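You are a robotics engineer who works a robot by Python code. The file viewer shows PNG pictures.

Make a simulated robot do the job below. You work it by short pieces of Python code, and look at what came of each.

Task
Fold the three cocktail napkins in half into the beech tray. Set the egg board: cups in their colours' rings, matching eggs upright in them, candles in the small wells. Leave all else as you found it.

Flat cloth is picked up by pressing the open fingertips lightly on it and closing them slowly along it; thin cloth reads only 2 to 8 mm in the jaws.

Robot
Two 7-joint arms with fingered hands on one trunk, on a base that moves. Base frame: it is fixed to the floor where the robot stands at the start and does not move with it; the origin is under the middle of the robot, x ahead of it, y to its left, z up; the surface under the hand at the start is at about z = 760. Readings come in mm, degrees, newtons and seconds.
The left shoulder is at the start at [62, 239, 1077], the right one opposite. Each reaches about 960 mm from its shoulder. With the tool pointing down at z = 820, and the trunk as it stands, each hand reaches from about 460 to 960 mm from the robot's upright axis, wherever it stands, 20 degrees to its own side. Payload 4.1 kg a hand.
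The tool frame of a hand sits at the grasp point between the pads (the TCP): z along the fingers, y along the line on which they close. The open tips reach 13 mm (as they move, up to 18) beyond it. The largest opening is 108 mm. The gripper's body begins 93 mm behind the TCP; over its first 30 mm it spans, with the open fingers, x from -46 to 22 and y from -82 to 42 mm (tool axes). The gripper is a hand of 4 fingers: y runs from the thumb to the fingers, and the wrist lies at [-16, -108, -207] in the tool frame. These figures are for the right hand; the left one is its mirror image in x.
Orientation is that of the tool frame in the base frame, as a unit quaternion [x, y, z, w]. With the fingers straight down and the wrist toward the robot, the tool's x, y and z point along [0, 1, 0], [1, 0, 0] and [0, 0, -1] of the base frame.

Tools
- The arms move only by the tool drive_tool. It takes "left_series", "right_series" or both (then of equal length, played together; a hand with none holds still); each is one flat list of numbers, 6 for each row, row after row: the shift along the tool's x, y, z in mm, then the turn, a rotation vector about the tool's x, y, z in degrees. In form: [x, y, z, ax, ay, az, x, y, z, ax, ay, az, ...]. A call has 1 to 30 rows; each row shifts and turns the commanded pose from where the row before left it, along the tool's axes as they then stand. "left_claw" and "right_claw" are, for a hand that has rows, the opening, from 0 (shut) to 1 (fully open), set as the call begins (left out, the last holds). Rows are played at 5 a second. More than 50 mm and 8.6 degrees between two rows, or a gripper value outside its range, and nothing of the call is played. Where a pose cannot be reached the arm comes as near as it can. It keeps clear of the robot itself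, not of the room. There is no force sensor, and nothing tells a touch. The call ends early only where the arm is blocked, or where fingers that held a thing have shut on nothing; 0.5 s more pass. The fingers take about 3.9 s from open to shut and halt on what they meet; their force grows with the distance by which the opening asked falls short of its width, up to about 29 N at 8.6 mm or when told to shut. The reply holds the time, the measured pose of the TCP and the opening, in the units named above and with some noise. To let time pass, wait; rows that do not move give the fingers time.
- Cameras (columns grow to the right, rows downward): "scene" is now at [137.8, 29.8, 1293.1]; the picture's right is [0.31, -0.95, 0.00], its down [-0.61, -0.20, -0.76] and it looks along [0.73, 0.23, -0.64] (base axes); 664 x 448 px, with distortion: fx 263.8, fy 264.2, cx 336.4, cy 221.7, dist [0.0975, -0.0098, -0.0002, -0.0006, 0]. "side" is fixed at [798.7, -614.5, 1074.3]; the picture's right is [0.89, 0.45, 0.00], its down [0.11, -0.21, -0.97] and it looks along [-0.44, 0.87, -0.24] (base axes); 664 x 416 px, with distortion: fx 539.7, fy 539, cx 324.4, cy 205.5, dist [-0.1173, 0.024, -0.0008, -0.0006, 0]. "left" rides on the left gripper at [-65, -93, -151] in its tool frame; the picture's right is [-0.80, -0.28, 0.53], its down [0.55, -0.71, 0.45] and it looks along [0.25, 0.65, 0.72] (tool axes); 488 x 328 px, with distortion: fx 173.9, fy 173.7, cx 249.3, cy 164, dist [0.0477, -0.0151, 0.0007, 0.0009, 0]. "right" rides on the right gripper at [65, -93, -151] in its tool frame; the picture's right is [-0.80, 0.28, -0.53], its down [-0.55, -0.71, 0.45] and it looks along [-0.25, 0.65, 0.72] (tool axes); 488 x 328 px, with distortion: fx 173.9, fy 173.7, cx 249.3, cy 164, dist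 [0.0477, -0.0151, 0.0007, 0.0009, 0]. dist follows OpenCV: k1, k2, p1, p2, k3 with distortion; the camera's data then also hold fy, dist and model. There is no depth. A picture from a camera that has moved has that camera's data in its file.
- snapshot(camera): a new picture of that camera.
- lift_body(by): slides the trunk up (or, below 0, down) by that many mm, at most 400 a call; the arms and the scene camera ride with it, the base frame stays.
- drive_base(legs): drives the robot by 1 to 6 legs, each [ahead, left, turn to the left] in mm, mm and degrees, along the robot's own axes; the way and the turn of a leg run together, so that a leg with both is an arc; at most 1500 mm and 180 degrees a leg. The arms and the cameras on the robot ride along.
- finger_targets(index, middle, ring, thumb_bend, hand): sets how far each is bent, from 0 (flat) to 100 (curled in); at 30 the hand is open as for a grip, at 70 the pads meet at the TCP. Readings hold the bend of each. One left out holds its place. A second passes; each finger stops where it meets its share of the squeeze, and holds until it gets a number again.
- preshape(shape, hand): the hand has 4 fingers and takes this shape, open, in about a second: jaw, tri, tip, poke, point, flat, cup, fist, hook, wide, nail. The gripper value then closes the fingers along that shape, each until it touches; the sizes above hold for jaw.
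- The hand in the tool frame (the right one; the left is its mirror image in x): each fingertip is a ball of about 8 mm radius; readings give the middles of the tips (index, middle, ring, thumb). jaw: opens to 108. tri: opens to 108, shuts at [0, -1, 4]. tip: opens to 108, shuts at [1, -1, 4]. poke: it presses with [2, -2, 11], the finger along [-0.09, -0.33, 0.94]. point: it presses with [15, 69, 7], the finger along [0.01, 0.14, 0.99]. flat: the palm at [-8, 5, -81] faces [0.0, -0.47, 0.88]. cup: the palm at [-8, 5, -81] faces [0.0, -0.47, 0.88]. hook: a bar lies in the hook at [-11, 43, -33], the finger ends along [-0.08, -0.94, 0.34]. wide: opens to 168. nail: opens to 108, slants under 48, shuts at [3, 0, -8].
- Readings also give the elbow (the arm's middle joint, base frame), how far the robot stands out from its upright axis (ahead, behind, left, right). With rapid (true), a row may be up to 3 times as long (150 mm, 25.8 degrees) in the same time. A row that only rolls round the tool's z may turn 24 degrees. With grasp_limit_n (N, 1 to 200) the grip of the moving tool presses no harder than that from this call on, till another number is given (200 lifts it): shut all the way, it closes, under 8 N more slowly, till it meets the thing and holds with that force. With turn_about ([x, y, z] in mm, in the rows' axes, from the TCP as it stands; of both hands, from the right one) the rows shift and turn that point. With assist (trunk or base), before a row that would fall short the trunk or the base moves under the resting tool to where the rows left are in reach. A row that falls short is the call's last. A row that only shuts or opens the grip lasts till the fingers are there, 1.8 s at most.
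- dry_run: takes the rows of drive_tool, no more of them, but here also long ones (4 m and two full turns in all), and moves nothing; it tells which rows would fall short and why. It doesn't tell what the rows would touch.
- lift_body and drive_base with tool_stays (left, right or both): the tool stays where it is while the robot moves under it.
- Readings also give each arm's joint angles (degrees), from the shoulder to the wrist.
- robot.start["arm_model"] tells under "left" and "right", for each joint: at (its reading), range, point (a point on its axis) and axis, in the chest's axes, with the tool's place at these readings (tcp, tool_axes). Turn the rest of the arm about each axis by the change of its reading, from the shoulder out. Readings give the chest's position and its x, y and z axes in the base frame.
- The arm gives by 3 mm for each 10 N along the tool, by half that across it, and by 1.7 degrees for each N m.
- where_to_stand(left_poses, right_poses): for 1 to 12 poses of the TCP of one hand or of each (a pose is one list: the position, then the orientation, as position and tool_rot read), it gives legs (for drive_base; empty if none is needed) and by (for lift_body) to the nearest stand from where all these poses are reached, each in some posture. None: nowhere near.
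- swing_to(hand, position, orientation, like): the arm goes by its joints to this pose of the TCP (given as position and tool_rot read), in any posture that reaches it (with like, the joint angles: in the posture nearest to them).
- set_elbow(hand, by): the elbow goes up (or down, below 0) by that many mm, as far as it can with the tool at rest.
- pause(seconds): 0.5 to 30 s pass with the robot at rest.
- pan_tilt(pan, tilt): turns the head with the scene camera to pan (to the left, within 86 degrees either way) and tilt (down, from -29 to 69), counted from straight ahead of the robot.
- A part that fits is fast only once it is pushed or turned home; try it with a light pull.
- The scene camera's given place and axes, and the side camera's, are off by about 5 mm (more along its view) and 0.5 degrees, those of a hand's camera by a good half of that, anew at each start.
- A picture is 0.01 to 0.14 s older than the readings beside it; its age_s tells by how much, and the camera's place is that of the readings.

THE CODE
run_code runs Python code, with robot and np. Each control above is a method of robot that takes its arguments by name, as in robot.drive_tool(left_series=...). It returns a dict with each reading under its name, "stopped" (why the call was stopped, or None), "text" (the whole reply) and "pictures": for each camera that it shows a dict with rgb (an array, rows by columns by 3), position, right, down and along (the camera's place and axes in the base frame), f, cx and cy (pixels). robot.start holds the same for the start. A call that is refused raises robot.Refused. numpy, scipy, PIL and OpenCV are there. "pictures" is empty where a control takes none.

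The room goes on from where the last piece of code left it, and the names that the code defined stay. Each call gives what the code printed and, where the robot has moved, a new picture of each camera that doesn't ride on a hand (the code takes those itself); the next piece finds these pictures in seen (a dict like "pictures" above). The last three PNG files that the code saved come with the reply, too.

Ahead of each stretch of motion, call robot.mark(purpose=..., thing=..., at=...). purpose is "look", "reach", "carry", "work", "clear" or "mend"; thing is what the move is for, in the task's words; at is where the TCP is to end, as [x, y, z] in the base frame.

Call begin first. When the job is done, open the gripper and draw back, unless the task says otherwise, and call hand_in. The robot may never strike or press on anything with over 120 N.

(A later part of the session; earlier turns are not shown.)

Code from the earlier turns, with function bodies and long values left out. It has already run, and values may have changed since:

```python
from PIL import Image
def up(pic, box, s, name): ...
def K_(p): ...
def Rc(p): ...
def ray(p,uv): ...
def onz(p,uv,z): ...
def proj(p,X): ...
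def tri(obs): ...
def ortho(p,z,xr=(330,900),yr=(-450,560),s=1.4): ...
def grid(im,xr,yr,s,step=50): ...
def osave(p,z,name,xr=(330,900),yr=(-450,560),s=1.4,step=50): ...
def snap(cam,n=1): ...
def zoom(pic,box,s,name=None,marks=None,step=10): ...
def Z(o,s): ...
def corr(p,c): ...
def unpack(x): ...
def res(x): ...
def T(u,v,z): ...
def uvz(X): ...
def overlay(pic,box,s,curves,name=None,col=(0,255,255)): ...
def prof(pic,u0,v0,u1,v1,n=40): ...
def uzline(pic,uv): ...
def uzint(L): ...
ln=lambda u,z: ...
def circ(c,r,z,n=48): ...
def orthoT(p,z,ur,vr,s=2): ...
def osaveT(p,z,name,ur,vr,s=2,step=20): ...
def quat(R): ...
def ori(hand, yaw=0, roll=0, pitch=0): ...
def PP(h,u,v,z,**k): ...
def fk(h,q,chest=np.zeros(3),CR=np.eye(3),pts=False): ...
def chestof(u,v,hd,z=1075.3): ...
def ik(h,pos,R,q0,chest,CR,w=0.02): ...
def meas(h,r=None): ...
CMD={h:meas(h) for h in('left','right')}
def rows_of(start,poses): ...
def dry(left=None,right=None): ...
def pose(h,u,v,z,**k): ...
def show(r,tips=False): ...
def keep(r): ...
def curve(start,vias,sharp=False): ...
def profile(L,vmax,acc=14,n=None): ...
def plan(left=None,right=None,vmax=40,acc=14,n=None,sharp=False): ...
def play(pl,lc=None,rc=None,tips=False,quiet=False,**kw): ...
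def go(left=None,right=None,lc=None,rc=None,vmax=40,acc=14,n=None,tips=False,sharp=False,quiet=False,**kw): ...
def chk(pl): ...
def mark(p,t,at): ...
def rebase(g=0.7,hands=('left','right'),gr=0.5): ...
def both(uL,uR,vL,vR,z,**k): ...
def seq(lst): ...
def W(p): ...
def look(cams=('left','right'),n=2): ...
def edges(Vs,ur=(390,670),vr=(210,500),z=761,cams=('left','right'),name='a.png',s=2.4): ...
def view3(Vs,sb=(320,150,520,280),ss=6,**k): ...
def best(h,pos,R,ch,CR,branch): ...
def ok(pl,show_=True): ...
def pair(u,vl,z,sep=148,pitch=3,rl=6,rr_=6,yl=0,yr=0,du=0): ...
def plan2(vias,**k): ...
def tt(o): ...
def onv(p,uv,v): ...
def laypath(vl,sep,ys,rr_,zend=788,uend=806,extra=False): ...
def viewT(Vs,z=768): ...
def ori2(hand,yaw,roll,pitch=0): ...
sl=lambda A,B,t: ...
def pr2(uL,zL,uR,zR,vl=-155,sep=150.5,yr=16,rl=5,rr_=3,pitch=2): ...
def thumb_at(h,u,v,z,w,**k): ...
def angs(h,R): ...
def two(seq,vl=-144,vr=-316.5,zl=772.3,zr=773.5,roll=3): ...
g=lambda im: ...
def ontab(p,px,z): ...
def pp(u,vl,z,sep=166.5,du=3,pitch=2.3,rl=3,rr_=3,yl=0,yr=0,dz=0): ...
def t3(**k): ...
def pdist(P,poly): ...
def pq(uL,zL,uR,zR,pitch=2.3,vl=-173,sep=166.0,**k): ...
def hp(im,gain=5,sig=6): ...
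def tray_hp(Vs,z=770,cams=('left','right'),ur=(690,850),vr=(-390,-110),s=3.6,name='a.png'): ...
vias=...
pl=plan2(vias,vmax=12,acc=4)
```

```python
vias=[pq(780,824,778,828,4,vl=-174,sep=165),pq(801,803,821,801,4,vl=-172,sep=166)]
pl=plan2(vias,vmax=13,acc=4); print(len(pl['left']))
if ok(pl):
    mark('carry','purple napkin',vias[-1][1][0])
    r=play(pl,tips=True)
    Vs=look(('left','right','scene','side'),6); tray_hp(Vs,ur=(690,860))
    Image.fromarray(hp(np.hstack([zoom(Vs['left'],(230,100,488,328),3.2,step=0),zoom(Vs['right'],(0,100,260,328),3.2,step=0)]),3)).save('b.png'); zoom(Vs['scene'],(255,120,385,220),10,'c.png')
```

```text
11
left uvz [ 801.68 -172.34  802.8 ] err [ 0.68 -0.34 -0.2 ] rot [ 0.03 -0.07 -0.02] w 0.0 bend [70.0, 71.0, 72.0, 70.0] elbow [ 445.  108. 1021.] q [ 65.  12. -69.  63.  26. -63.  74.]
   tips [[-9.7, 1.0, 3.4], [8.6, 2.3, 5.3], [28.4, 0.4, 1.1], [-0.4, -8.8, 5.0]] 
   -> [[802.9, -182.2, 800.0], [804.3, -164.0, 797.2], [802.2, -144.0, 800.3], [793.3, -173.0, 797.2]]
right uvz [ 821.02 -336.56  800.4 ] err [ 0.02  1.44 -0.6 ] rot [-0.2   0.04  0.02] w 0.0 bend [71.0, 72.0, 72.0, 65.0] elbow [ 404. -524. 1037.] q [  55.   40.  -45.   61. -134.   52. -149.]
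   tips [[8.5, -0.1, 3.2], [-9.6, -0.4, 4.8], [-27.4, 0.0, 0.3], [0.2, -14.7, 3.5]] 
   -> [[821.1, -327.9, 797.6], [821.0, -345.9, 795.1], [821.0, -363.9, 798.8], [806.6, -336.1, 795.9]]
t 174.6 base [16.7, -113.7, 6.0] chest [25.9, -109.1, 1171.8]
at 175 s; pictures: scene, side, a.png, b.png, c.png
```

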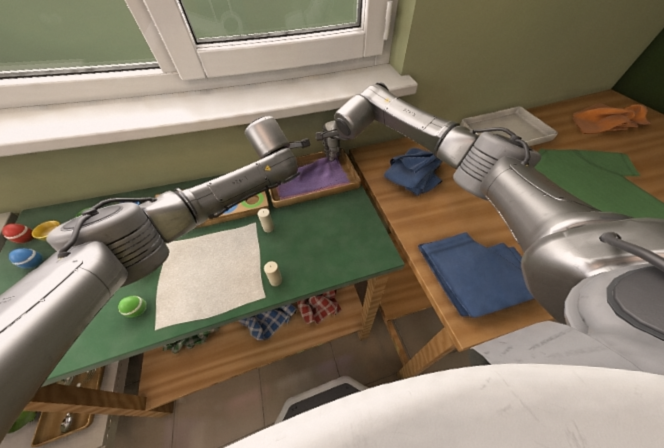

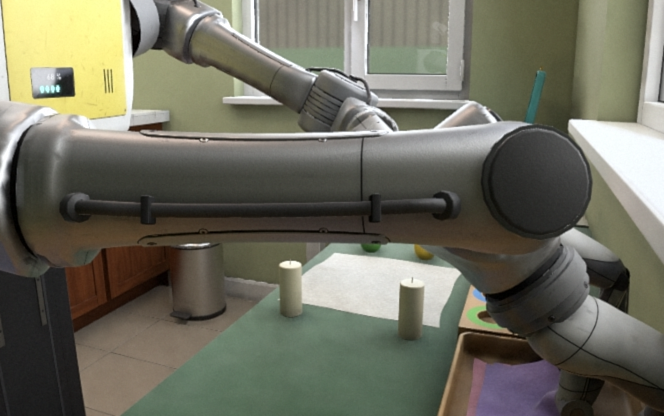

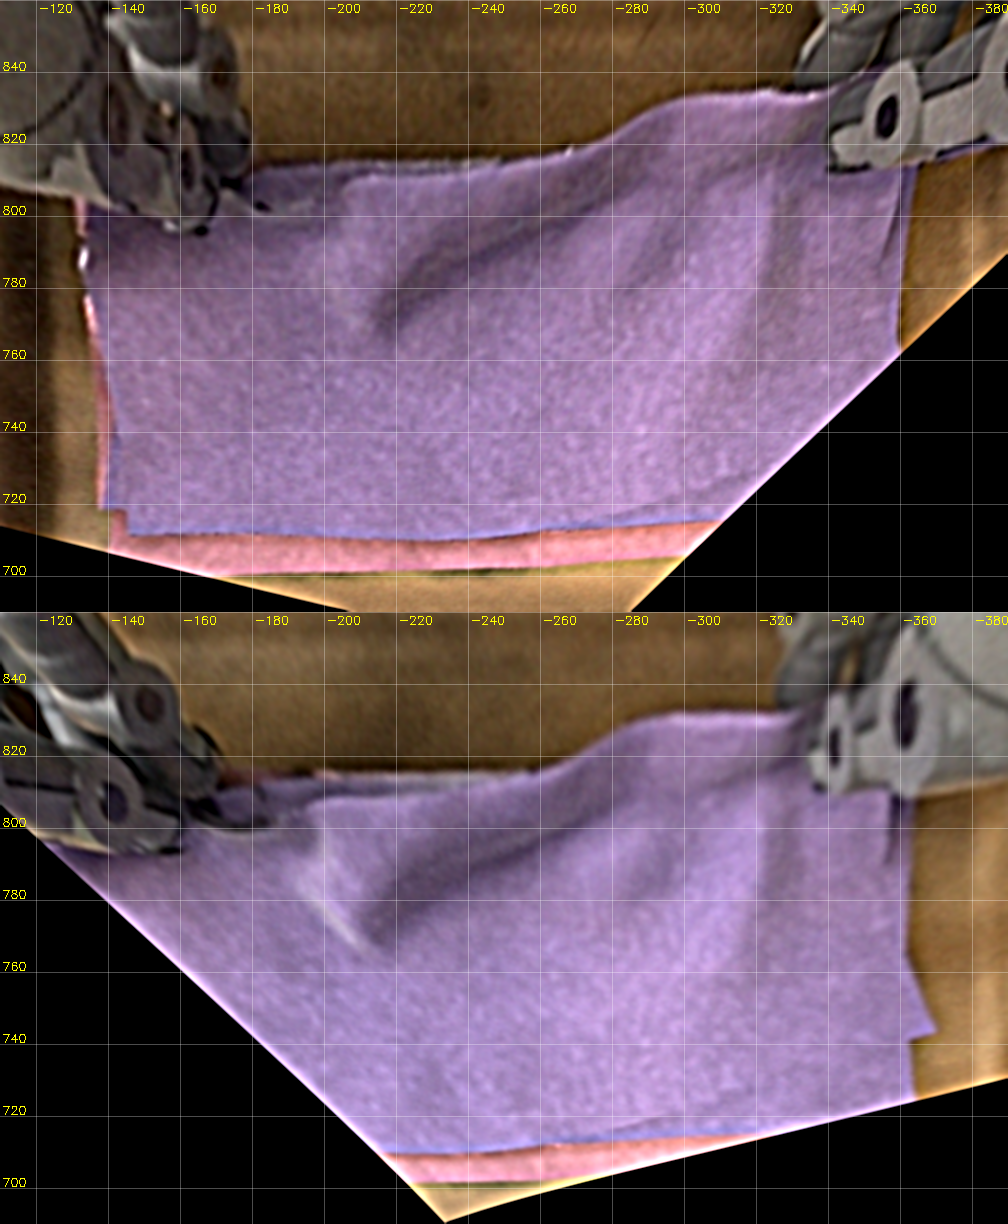

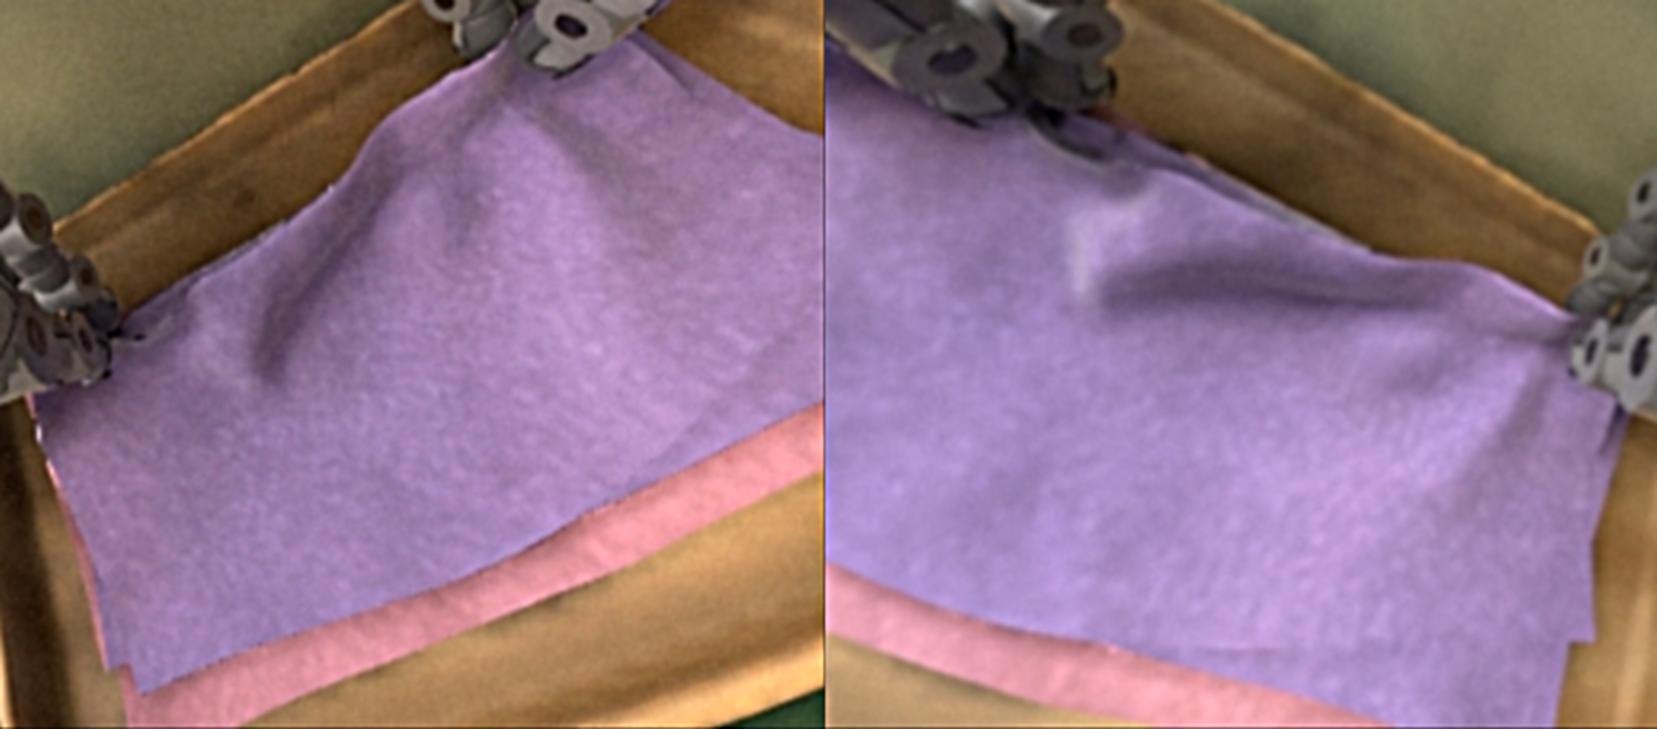

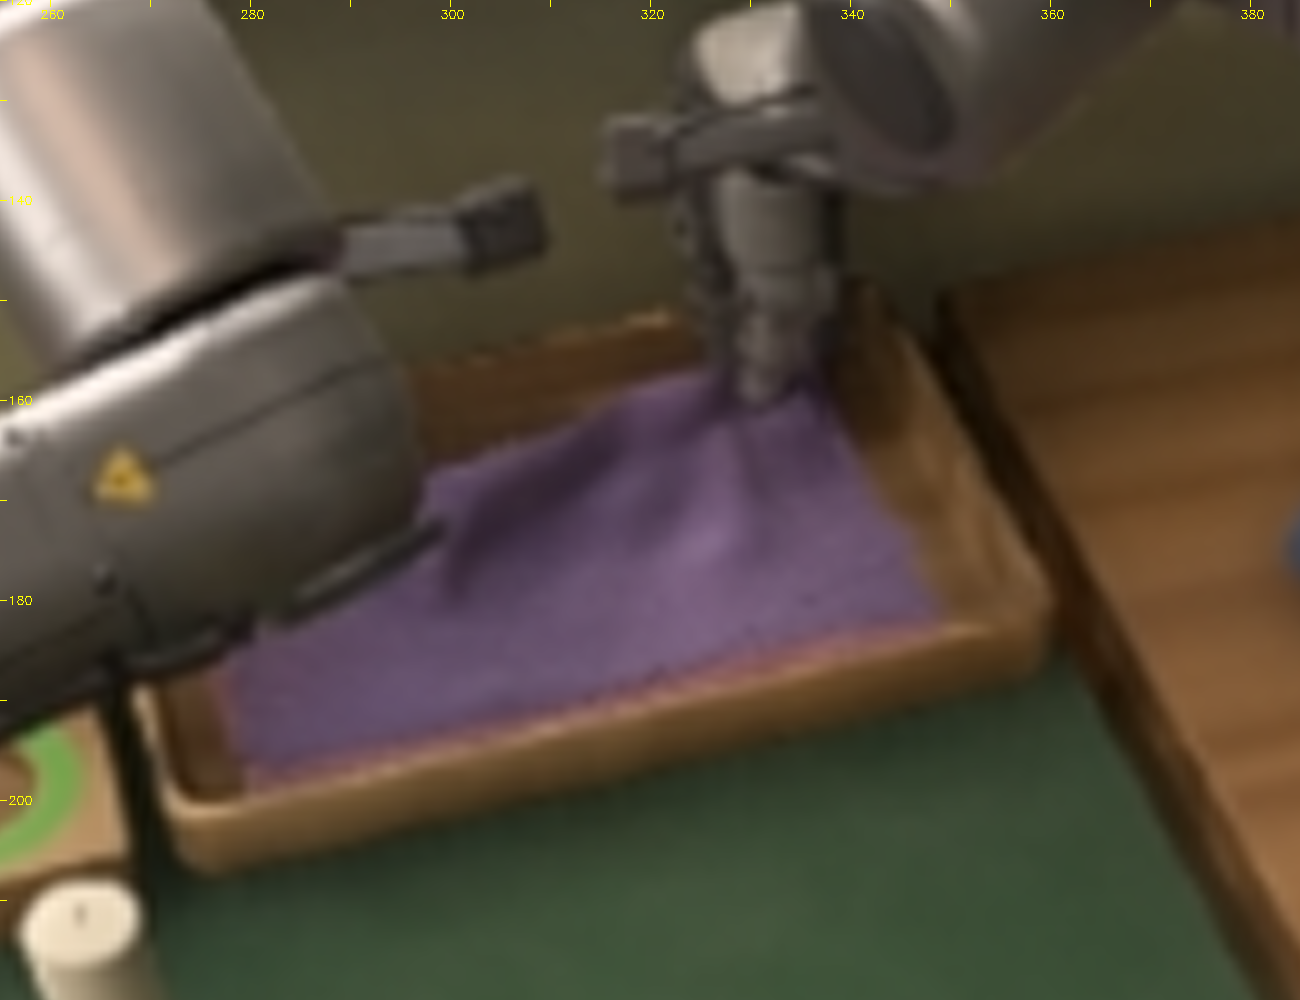

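```python
seq=[(803,801,821,800.5),(805,799,821,800),(806,798,821,800),(806,798,821,800),(807,798,821,800),(811,801,823,803),(815,808,824,810),(815,818,822,820),(811,827,817,829),(808,831,813,833)]
vs=[pq(*s_,4,vl=-172,sep=166) for s_ in seq]
pl={'left':[v[0] for v in vs],'right':[v[1] for v in vs]}
if ok(pl):
    mark('clear','purple napkin',vs[-1][1][0])
    r=play(pl,lc=0.19,rc=0.19,tips=True)
    if r.get('stopped'):
        for h in('left','right'): CMD[h]=meas(h)
    Vs=look(('left','right','scene','side'),6); tray_hp(Vs,ur=(690,860))
    Image.fromarray(hp(np.hstack([zoom(Vs['left'],(230,100,488,328),3.2,step=0),zoom(Vs['right'],(0,100,260,328),3.2,step=0)]),3)).save('b.png'); zoom(Vs['scene'],(255,120,385,220),10,'c.png')
```

```text
left uvz [ 808.55 -171.96  830.2 ] err [ 0.55  0.04 -0.8 ] rot [ 0.03 -0.07 -0.02] w 20.8 bend [62.0, 63.0, 62.0, 62.0] elbow [ 451.  108. 1034.] q [ 67.  12. -67.  64.  28. -65.  73.]
   tips [[-9.2, 18.4, 3.9], [10.5, 18.6, 3.3], [27.3, 17.9, 0.2], [0.9, -18.3, 3.0]] 
   -> [[827.2, -181.3, 828.1], [827.3, -161.6, 827.7], [826.4, -144.6, 829.9], [790.5, -171.3, 825.9]]
right uvz [ 812.78 -336.5   832.5 ] err [-0.22  1.5  -0.5 ] rot [-0.2   0.04  0.02] w 20.8 bend [62.0, 62.0, 62.0, 63.0] elbow [ 401. -537. 1046.] q [  55.   42.  -43.   67. -134.   56. -148.]
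   tips [[9.6, 18.6, 3.8], [-10.2, 18.3, 4.2], [-28.7, 17.7, -0.1], [-1.1, -18.7, 2.5]] 
   -> [[831.6, -326.8, 830.5], [831.3, -346.5, 829.1], [830.4, -365.2, 832.4], [794.3, -337.4, 828.7]]
t 177.2 base [16.7, -113.7, 6.0] chest [25.9, -109.1, 1171.8]
at 177 s; pictures: scene, side, a.png, b.png, c.png
```

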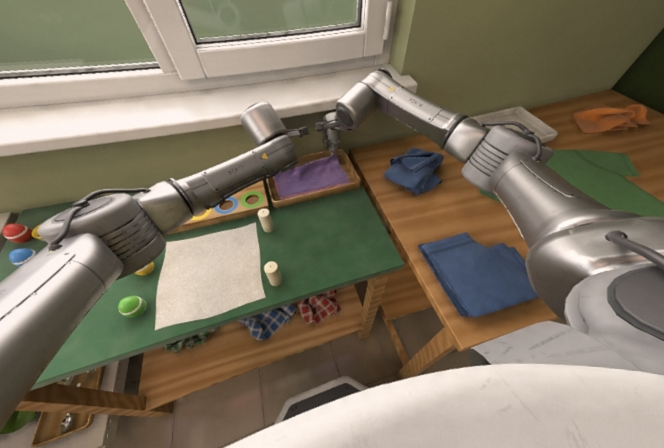

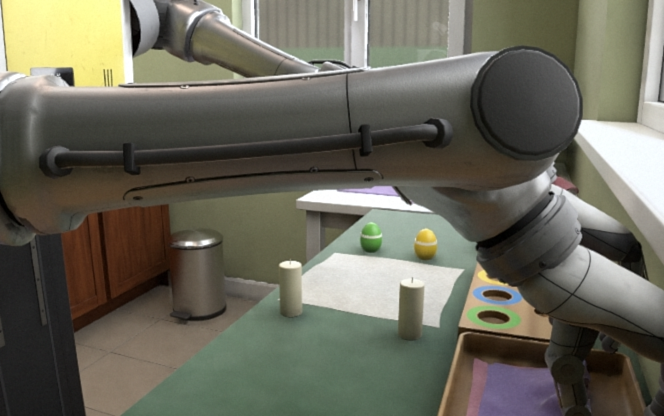

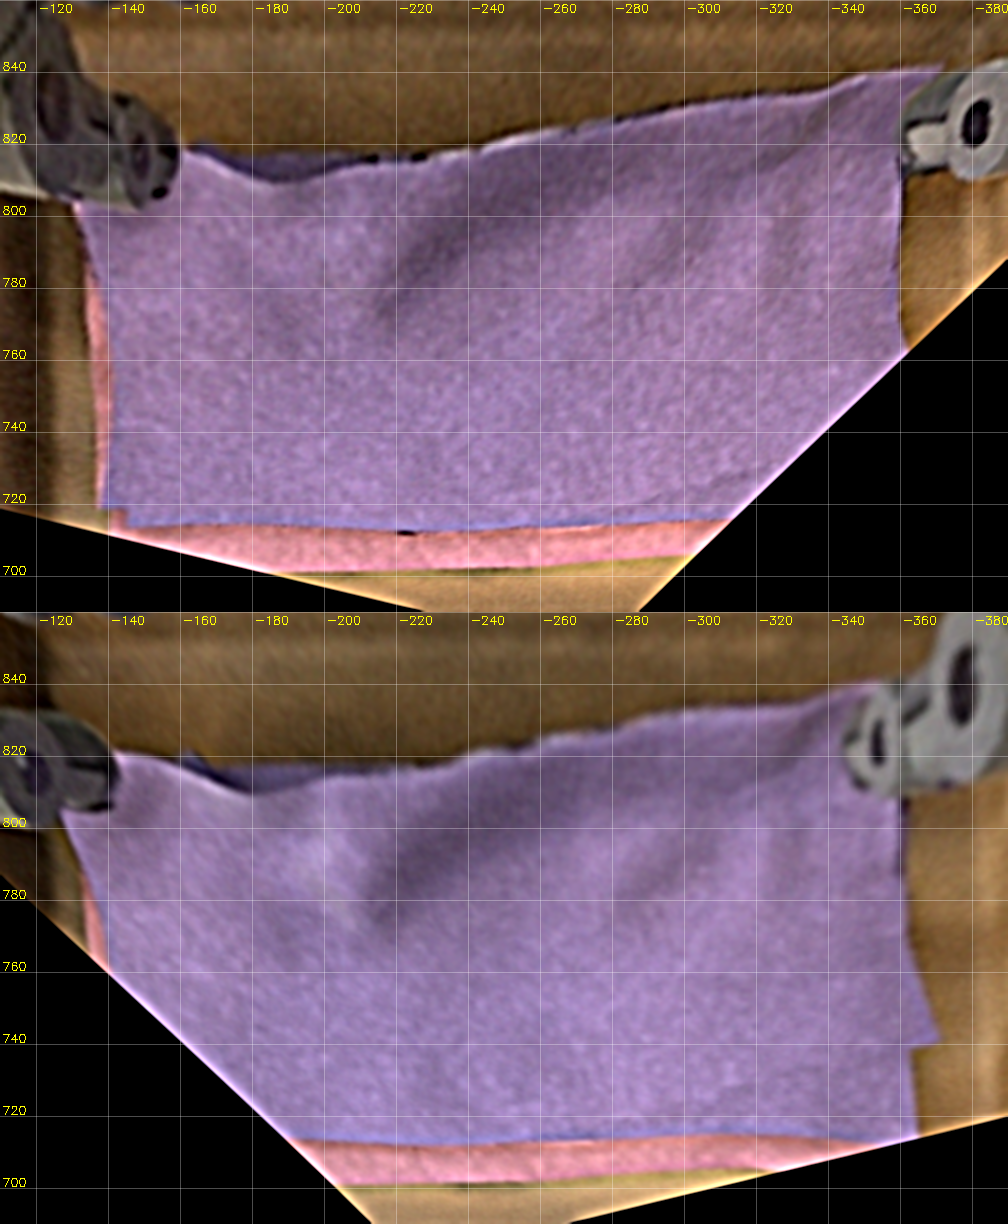

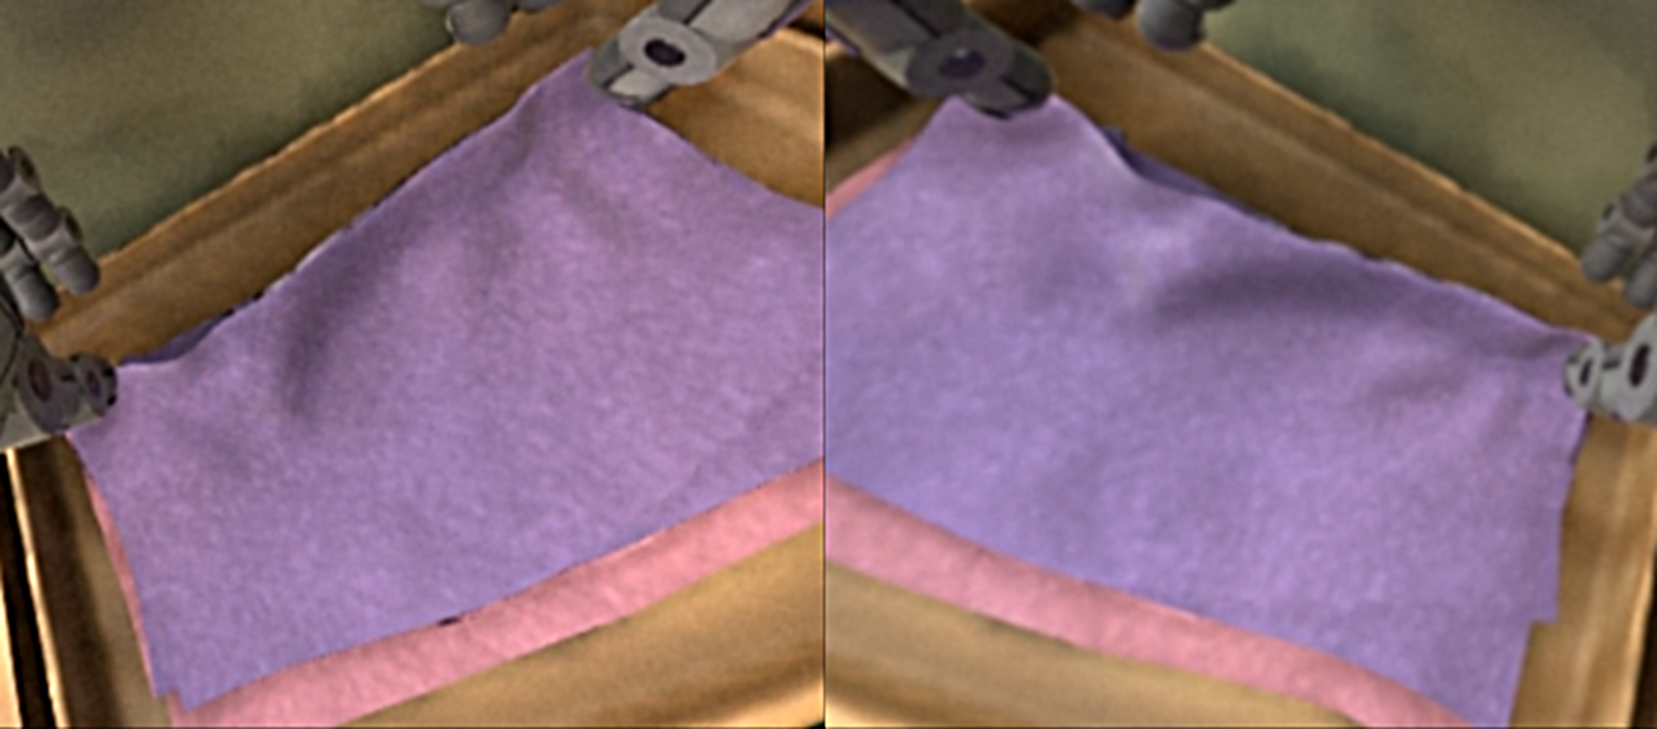

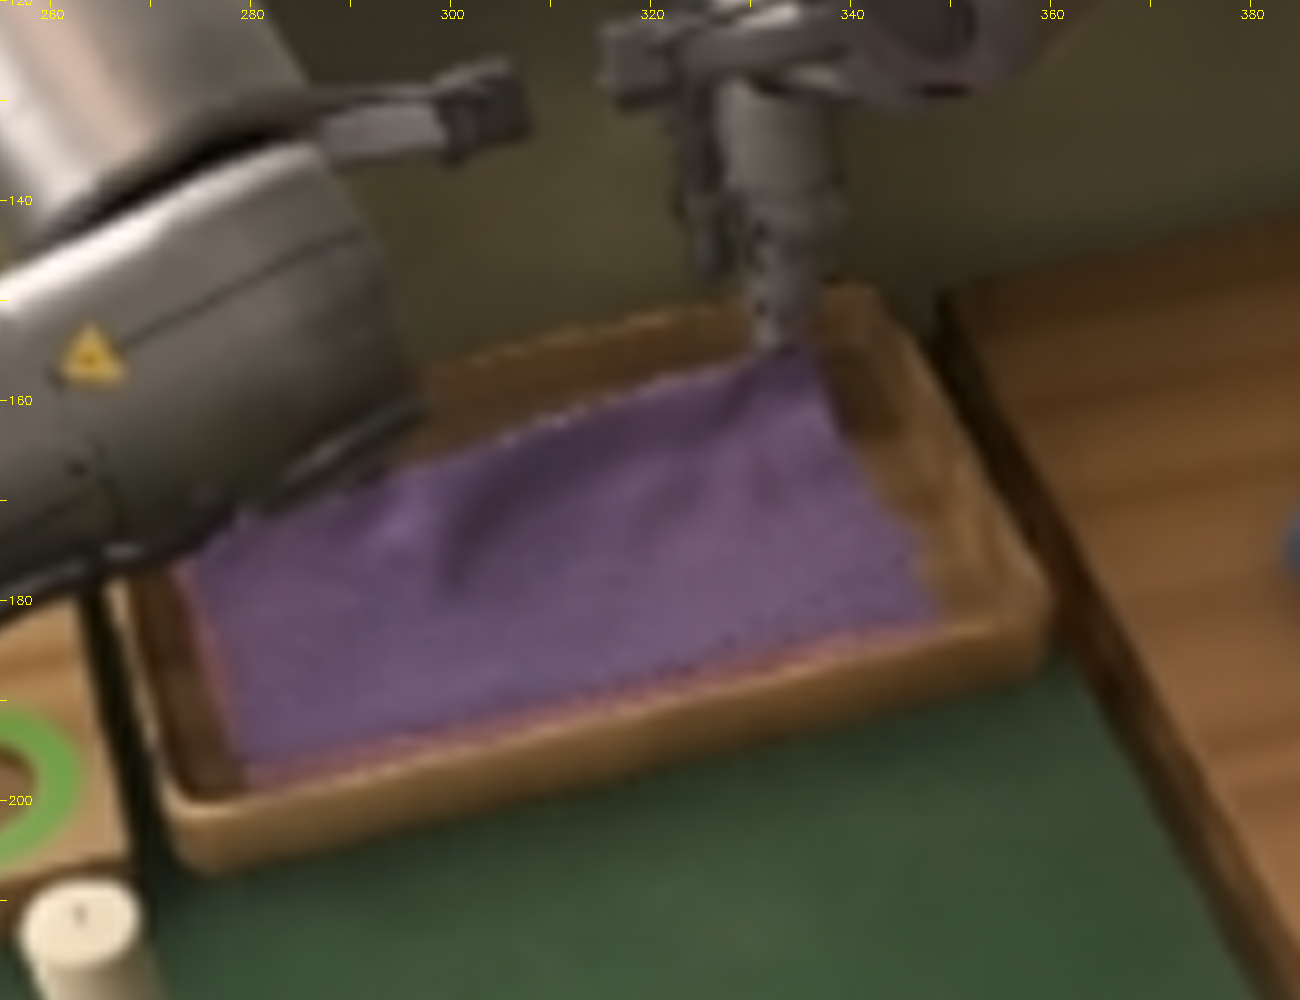

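```python
kR=dict(yaw=15,roll=0,pitch=9)
wq=58
Rh=thumb_at('right',745,-367.5,787,wq,**kR)
Rv=pose('right',792,-348,818,yaw=10,roll=1,pitch=7)
Lh=pose('left',745,-172,835,roll=3,pitch=2)
tp=np.array([[8.5,wq/2+8,4.2],[-10,wq/2+8,4.2],[-28,wq/2+8,0.2],[-3.5,-wq/2-7.7,2.6]])
print(uvz(Rh[0]),uvz(tp@Rh[1].T+Rh[0]).round(1))
pl=plan([Lh],[Rv,Rh],n=9)
if ok(pl):
    mark('reach','purple napkin: its short corner',Rh[0])
    r=play(pl,lc=0.5,rc=0.555,tips=True)
    Vs=look(('left','right','scene','side'),6); tray_hp(Vs,z=768,ur=(690,800),vr=(-400,-300),s=7,cams=('left',),name='a.png'); tray_hp(Vs,z=768,ur=(690,800),vr=(-400,-300),s=7,cams=('right',),name='c.png')
    Image.fromarray(np.hstack([zoom(Vs[c],(0,0,488,328),1.6,step=0) for c in('left','right')])).save('b.png')
```

```text
[ 778.71 -355.06  795.7 ] [[ 812.4 -337.2  797.3]
 [ 817.2 -355.1  797.3]
 [ 821.3 -372.6  801.3]
 [ 745.  -367.7  787.4]]
left uvz [ 745.35 -171.55  834.4 ] err [ 0.35  0.45 -0.6 ] rot [ 0.2  -0.37  0.12] w 51.2 bend [50.0, 50.0, 50.0, 51.0] elbow [ 443.  143. 1017.] q [ 63.  17. -67.  80.  26. -76.  78.]
   tips [[-9.0, 33.2, 3.1], [10.1, 33.6, 3.9], [28.4, 35.4, 0.0], [3.6, -34.9, 2.7]] 
   -> [[778.7, -180.6, 833.1], [779.1, -161.5, 831.4], [780.7, -143.0, 834.5], [710.6, -168.2, 830.1]]
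right uvz [ 778.96 -354.06  795.2 ] err [ 0.25  0.99 -0.5 ] rot [ 0.07 -0.15  0.09] w 58.0 bend [48.0, 48.0, 48.0, 48.0] elbow [ 363. -578. 1029.] q [  48.   48.  -46.   72. -125.   42. -164.]
   tips [[9.3, 36.8, 3.8], [-9.5, 37.7, 3.7], [-28.0, 38.6, 0.1], [-3.9, -38.1, 2.6]] 
   -> [[812.2, -335.5, 797.3], [817.9, -353.4, 797.5], [823.1, -371.2, 801.2], [744.1, -367.5, 786.6]]
t 179.4 base [16.7, -113.7, 6.0] chest [25.5, -109.3, 1171.5]
at 179 s; pictures: scene, side, a.png, c.png, b.png
```

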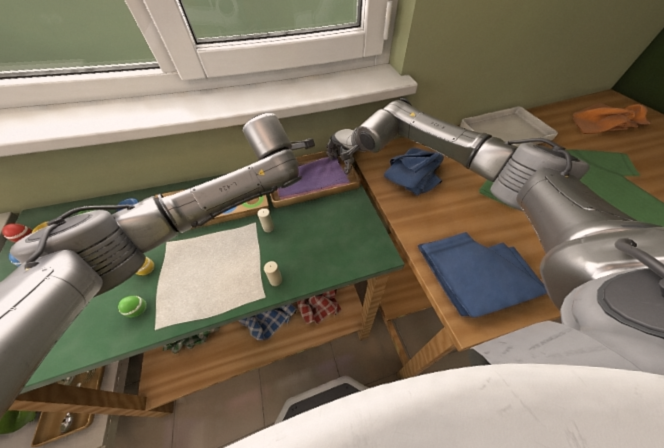

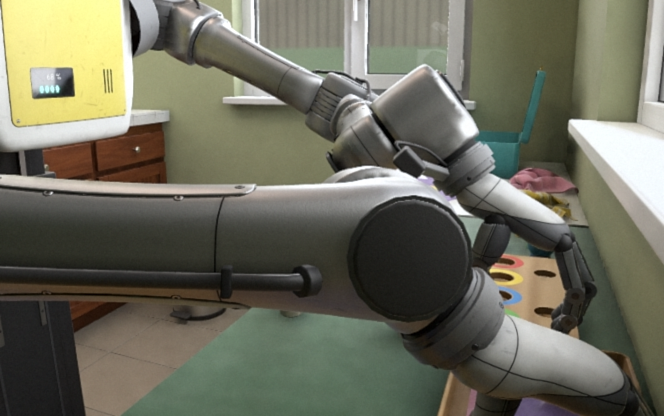

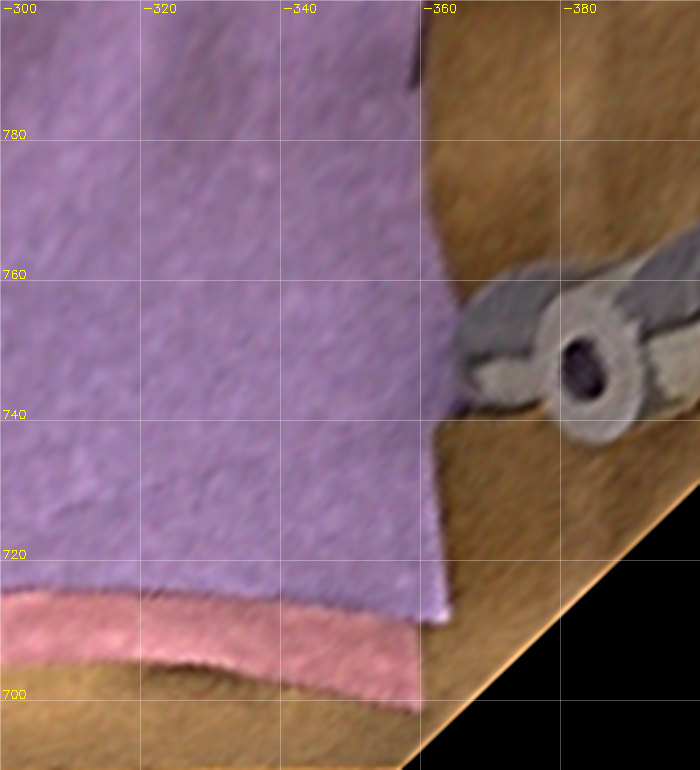

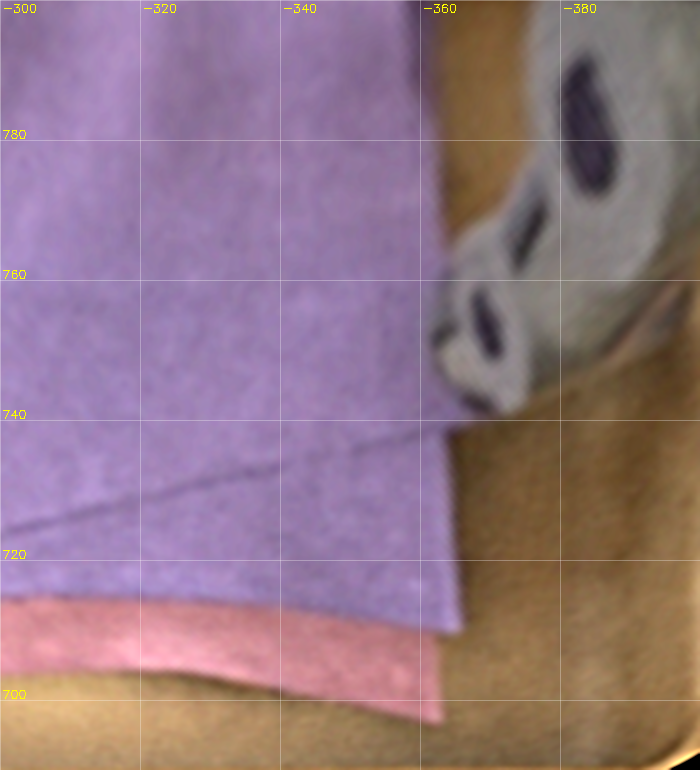

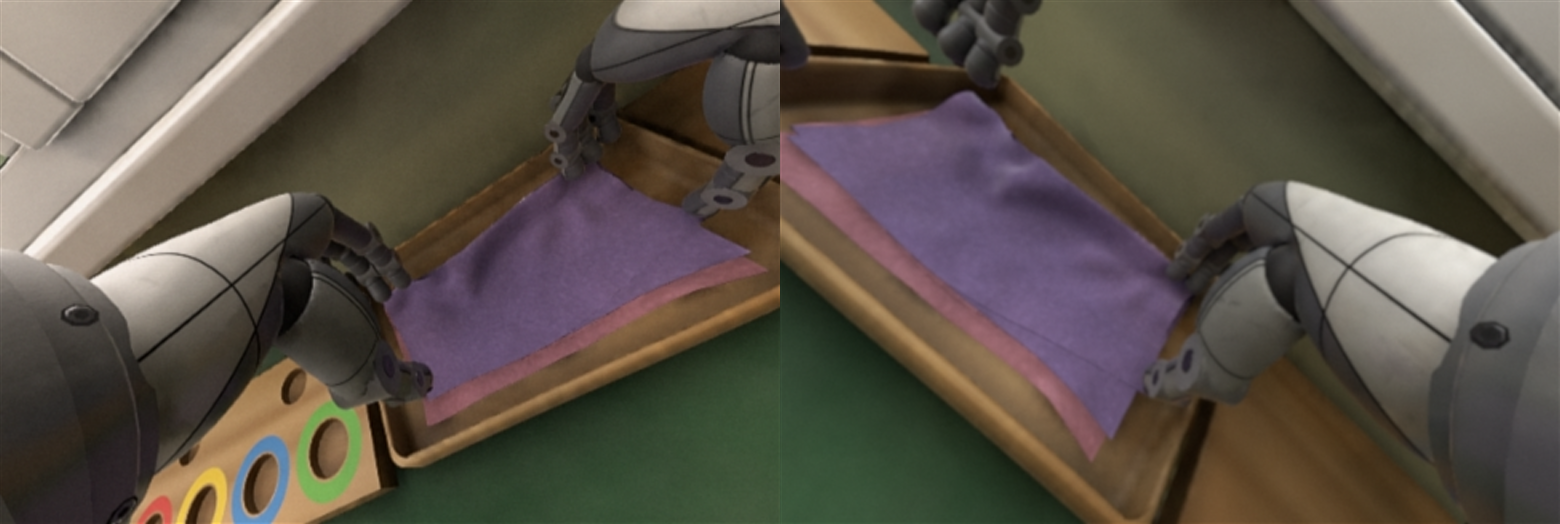

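```python
def th(u,v,z): return thumb_at('right',u,v,z,wq,**kR)
pl={'right':[th(744.8,-368.5,783),th(744.6,-369.5,778.5),th(744.5,-369.7,775.8),th(744.3,-369.7,774.9),th(742,-369.7,774.8),th(737.5,-369.7,774.8),th(733,-369.7,774.8),th(730.5,-369.7,774.8)]}
if ok(pl):
    mark('work','purple napkin: line up the corner',pl['right'][-1][0])
    r=play(pl,tips=True)
    Vs=look(('left','right','scene','side'),6); tray_hp(Vs,z=768,ur=(690,850),vr=(-400,-240),s=5,cams=('left',),name='a.png'); tray_hp(Vs,z=768,ur=(690,850),vr=(-400,-240),s=5,cams=('right',),name='c.png')
    Image.fromarray(np.hstack([zoom(Vs[c],(0,0,488,328),1.6,step=0) for c in('left','right')])).save('b.png')
```

```text
left uvz [ 745.45 -171.56  834.7 ] err [ 0.45  0.44 -0.3 ] rot [ 0.2  -0.37  0.12] w 51.2 bend [50.0, 50.0, 50.0, 51.0] elbow [ 443.  143. 1018.] q [ 63.  17. -67.  80.  26. -76.  78.]
   tips [[-9.0, 33.2, 3.1], [10.1, 33.6, 3.9], [28.4, 35.4, 0.0], [3.6, -34.9, 2.7]] 
   -> [[778.8, -180.6, 833.4], [779.2, -161.5, 831.7], [780.8, -143.1, 834.8], [710.7, -168.2, 830.4]]
right uvz [ 765.07 -356.12  783.8 ] err [0.86 1.13 0.3 ] rot [ 0.07 -0.15  0.09] w 58.8 bend [48.0, 48.0, 48.0, 48.0] elbow [ 356. -587. 1033.] q [  48.   50.  -49.   74. -126.   40. -160.]
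   tips [[9.3, 36.8, 3.8], [-9.5, 37.7, 3.7], [-28.0, 38.6, 0.1], [-4.3, -37.3, 1.8]] 
   -> [[798.3, -337.5, 785.9], [804.0, -355.5, 786.1], [809.2, -373.2, 789.8], [730.9, -369.8, 776.1]]
t 181.3 base [16.7, -113.7, 6.0] chest [25.2, -109.3, 1172.2]
at 181 s; pictures: scene, side, a.png, c.png, b.png
```

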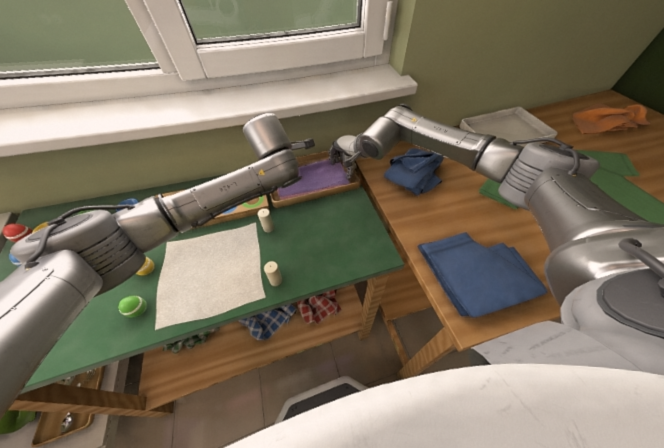

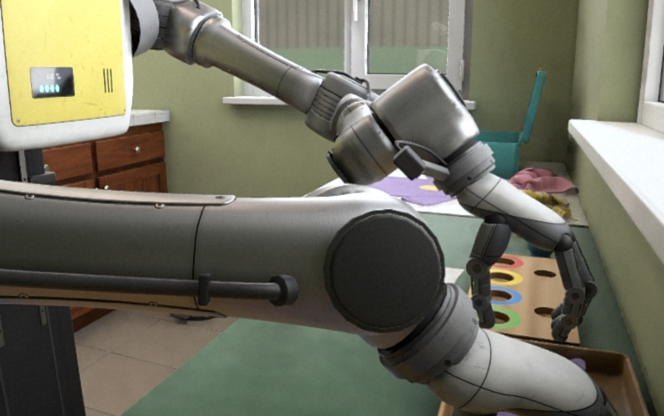

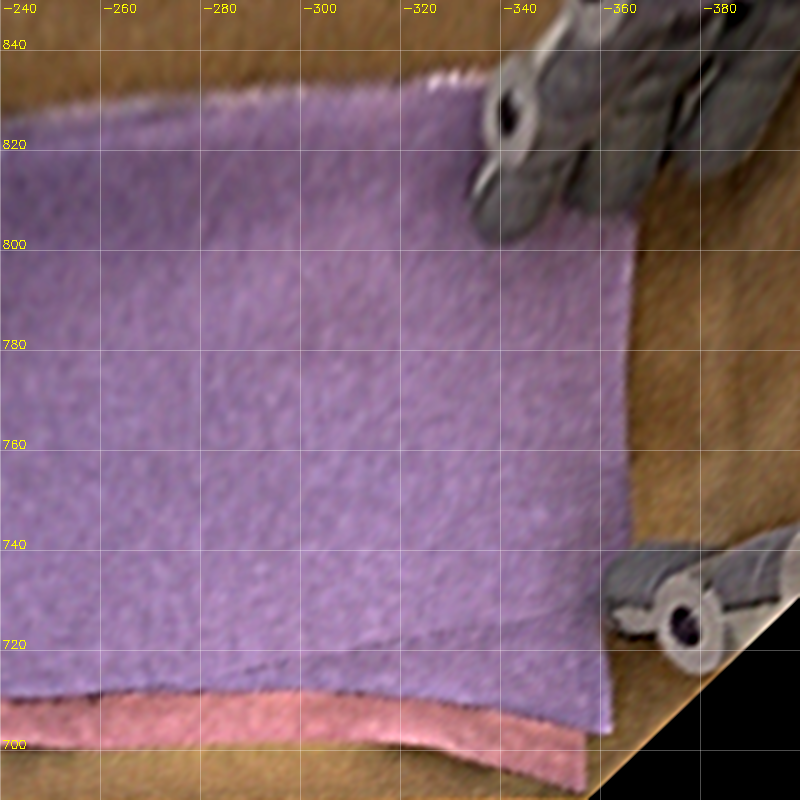

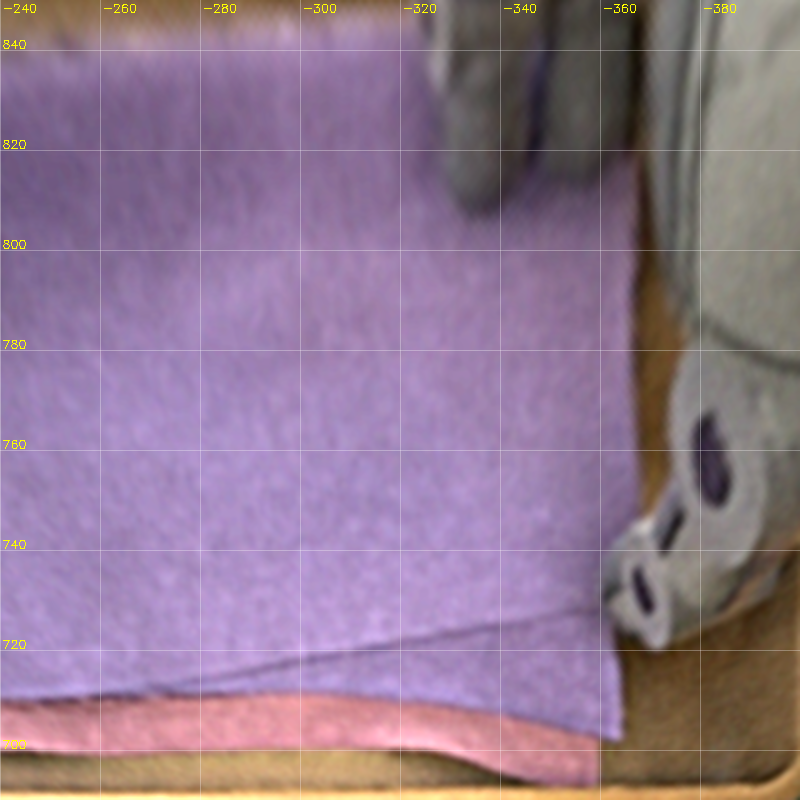

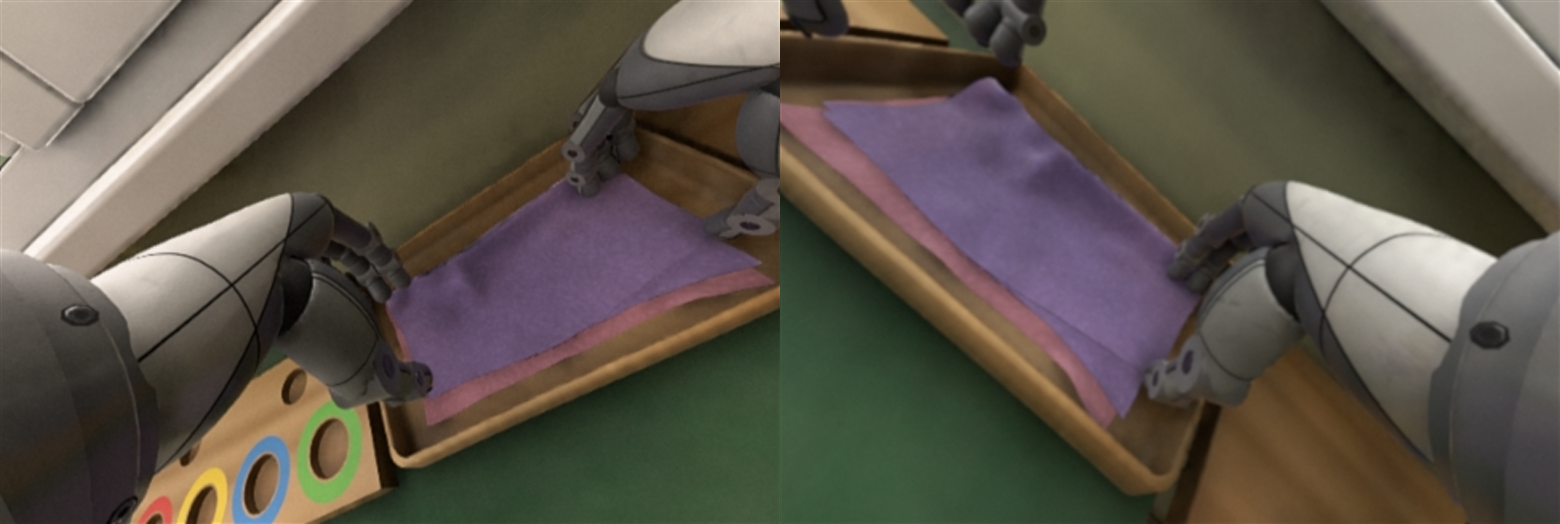

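```python
pl={'right':[th(730,-371,775.0),th(727.5,-372.8,775.1),th(724,-373.7,775.1),th(721,-374,775.1),th(719.5,-374,775.1)]}
if ok(pl):
    mark('work','purple napkin: line up the corner',pl['right'][-1][0])
    r=play(pl,tips=True)
    Vs=look(('left','right','scene','side'),6); tray_hp(Vs,z=768,ur=(680,850),vr=(-400,-240),s=5,cams=('left',),name='a.png'); tray_hp(Vs,z=768,ur=(680,850),vr=(-400,-240),s=5,cams=('right',),name='c.png')
    Image.fromarray(np.hstack([zoom(Vs[c],(0,0,488,328),1.6,step=0) for c in('left','right')])).save('b.png')
```

```text
left uvz [ 745.46 -171.46  834.7 ] err [ 0.46  0.54 -0.3 ] rot [ 0.2  -0.37  0.12] w 51.2 bend [50.0, 50.0, 50.0, 51.0] elbow [ 443.  143. 1018.] q [ 63.  17. -67.  80.  26. -76.  78.]
   tips [[-9.0, 33.2, 3.1], [10.1, 33.6, 3.9], [28.4, 35.4, 0.0], [3.6, -34.9, 2.7]] 
   -> [[778.8, -180.5, 833.4], [779.2, -161.4, 831.7], [780.8, -143.0, 834.8], [710.7, -168.1, 830.4]]
right uvz [ 753.13 -359.69  784.2 ] err [-0.08  1.86  0.4 ] rot [ 0.14 -0.06  0.1 ] w 60.0 bend [48.0, 48.0, 48.0, 46.0] elbow [ 348. -597. 1034.] q [  46.   51.  -49.   77. -127.   40. -159.]
   tips [[9.3, 36.8, 3.8], [-9.5, 37.7, 3.7], [-28.0, 38.6, 0.1], [-3.9, -37.2, 3.1]] 
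   -> [[786.4, -341.1, 786.3], [792.1, -359.0, 786.5], [797.2, -376.8, 790.1], [719.1, -372.9, 775.2]]
t 182.7 base [16.7, -113.7, 6.0] chest [25.1, -109.3, 1172.2]
at 183 s; pictures: scene, side, a.png, c.png, b.png
```

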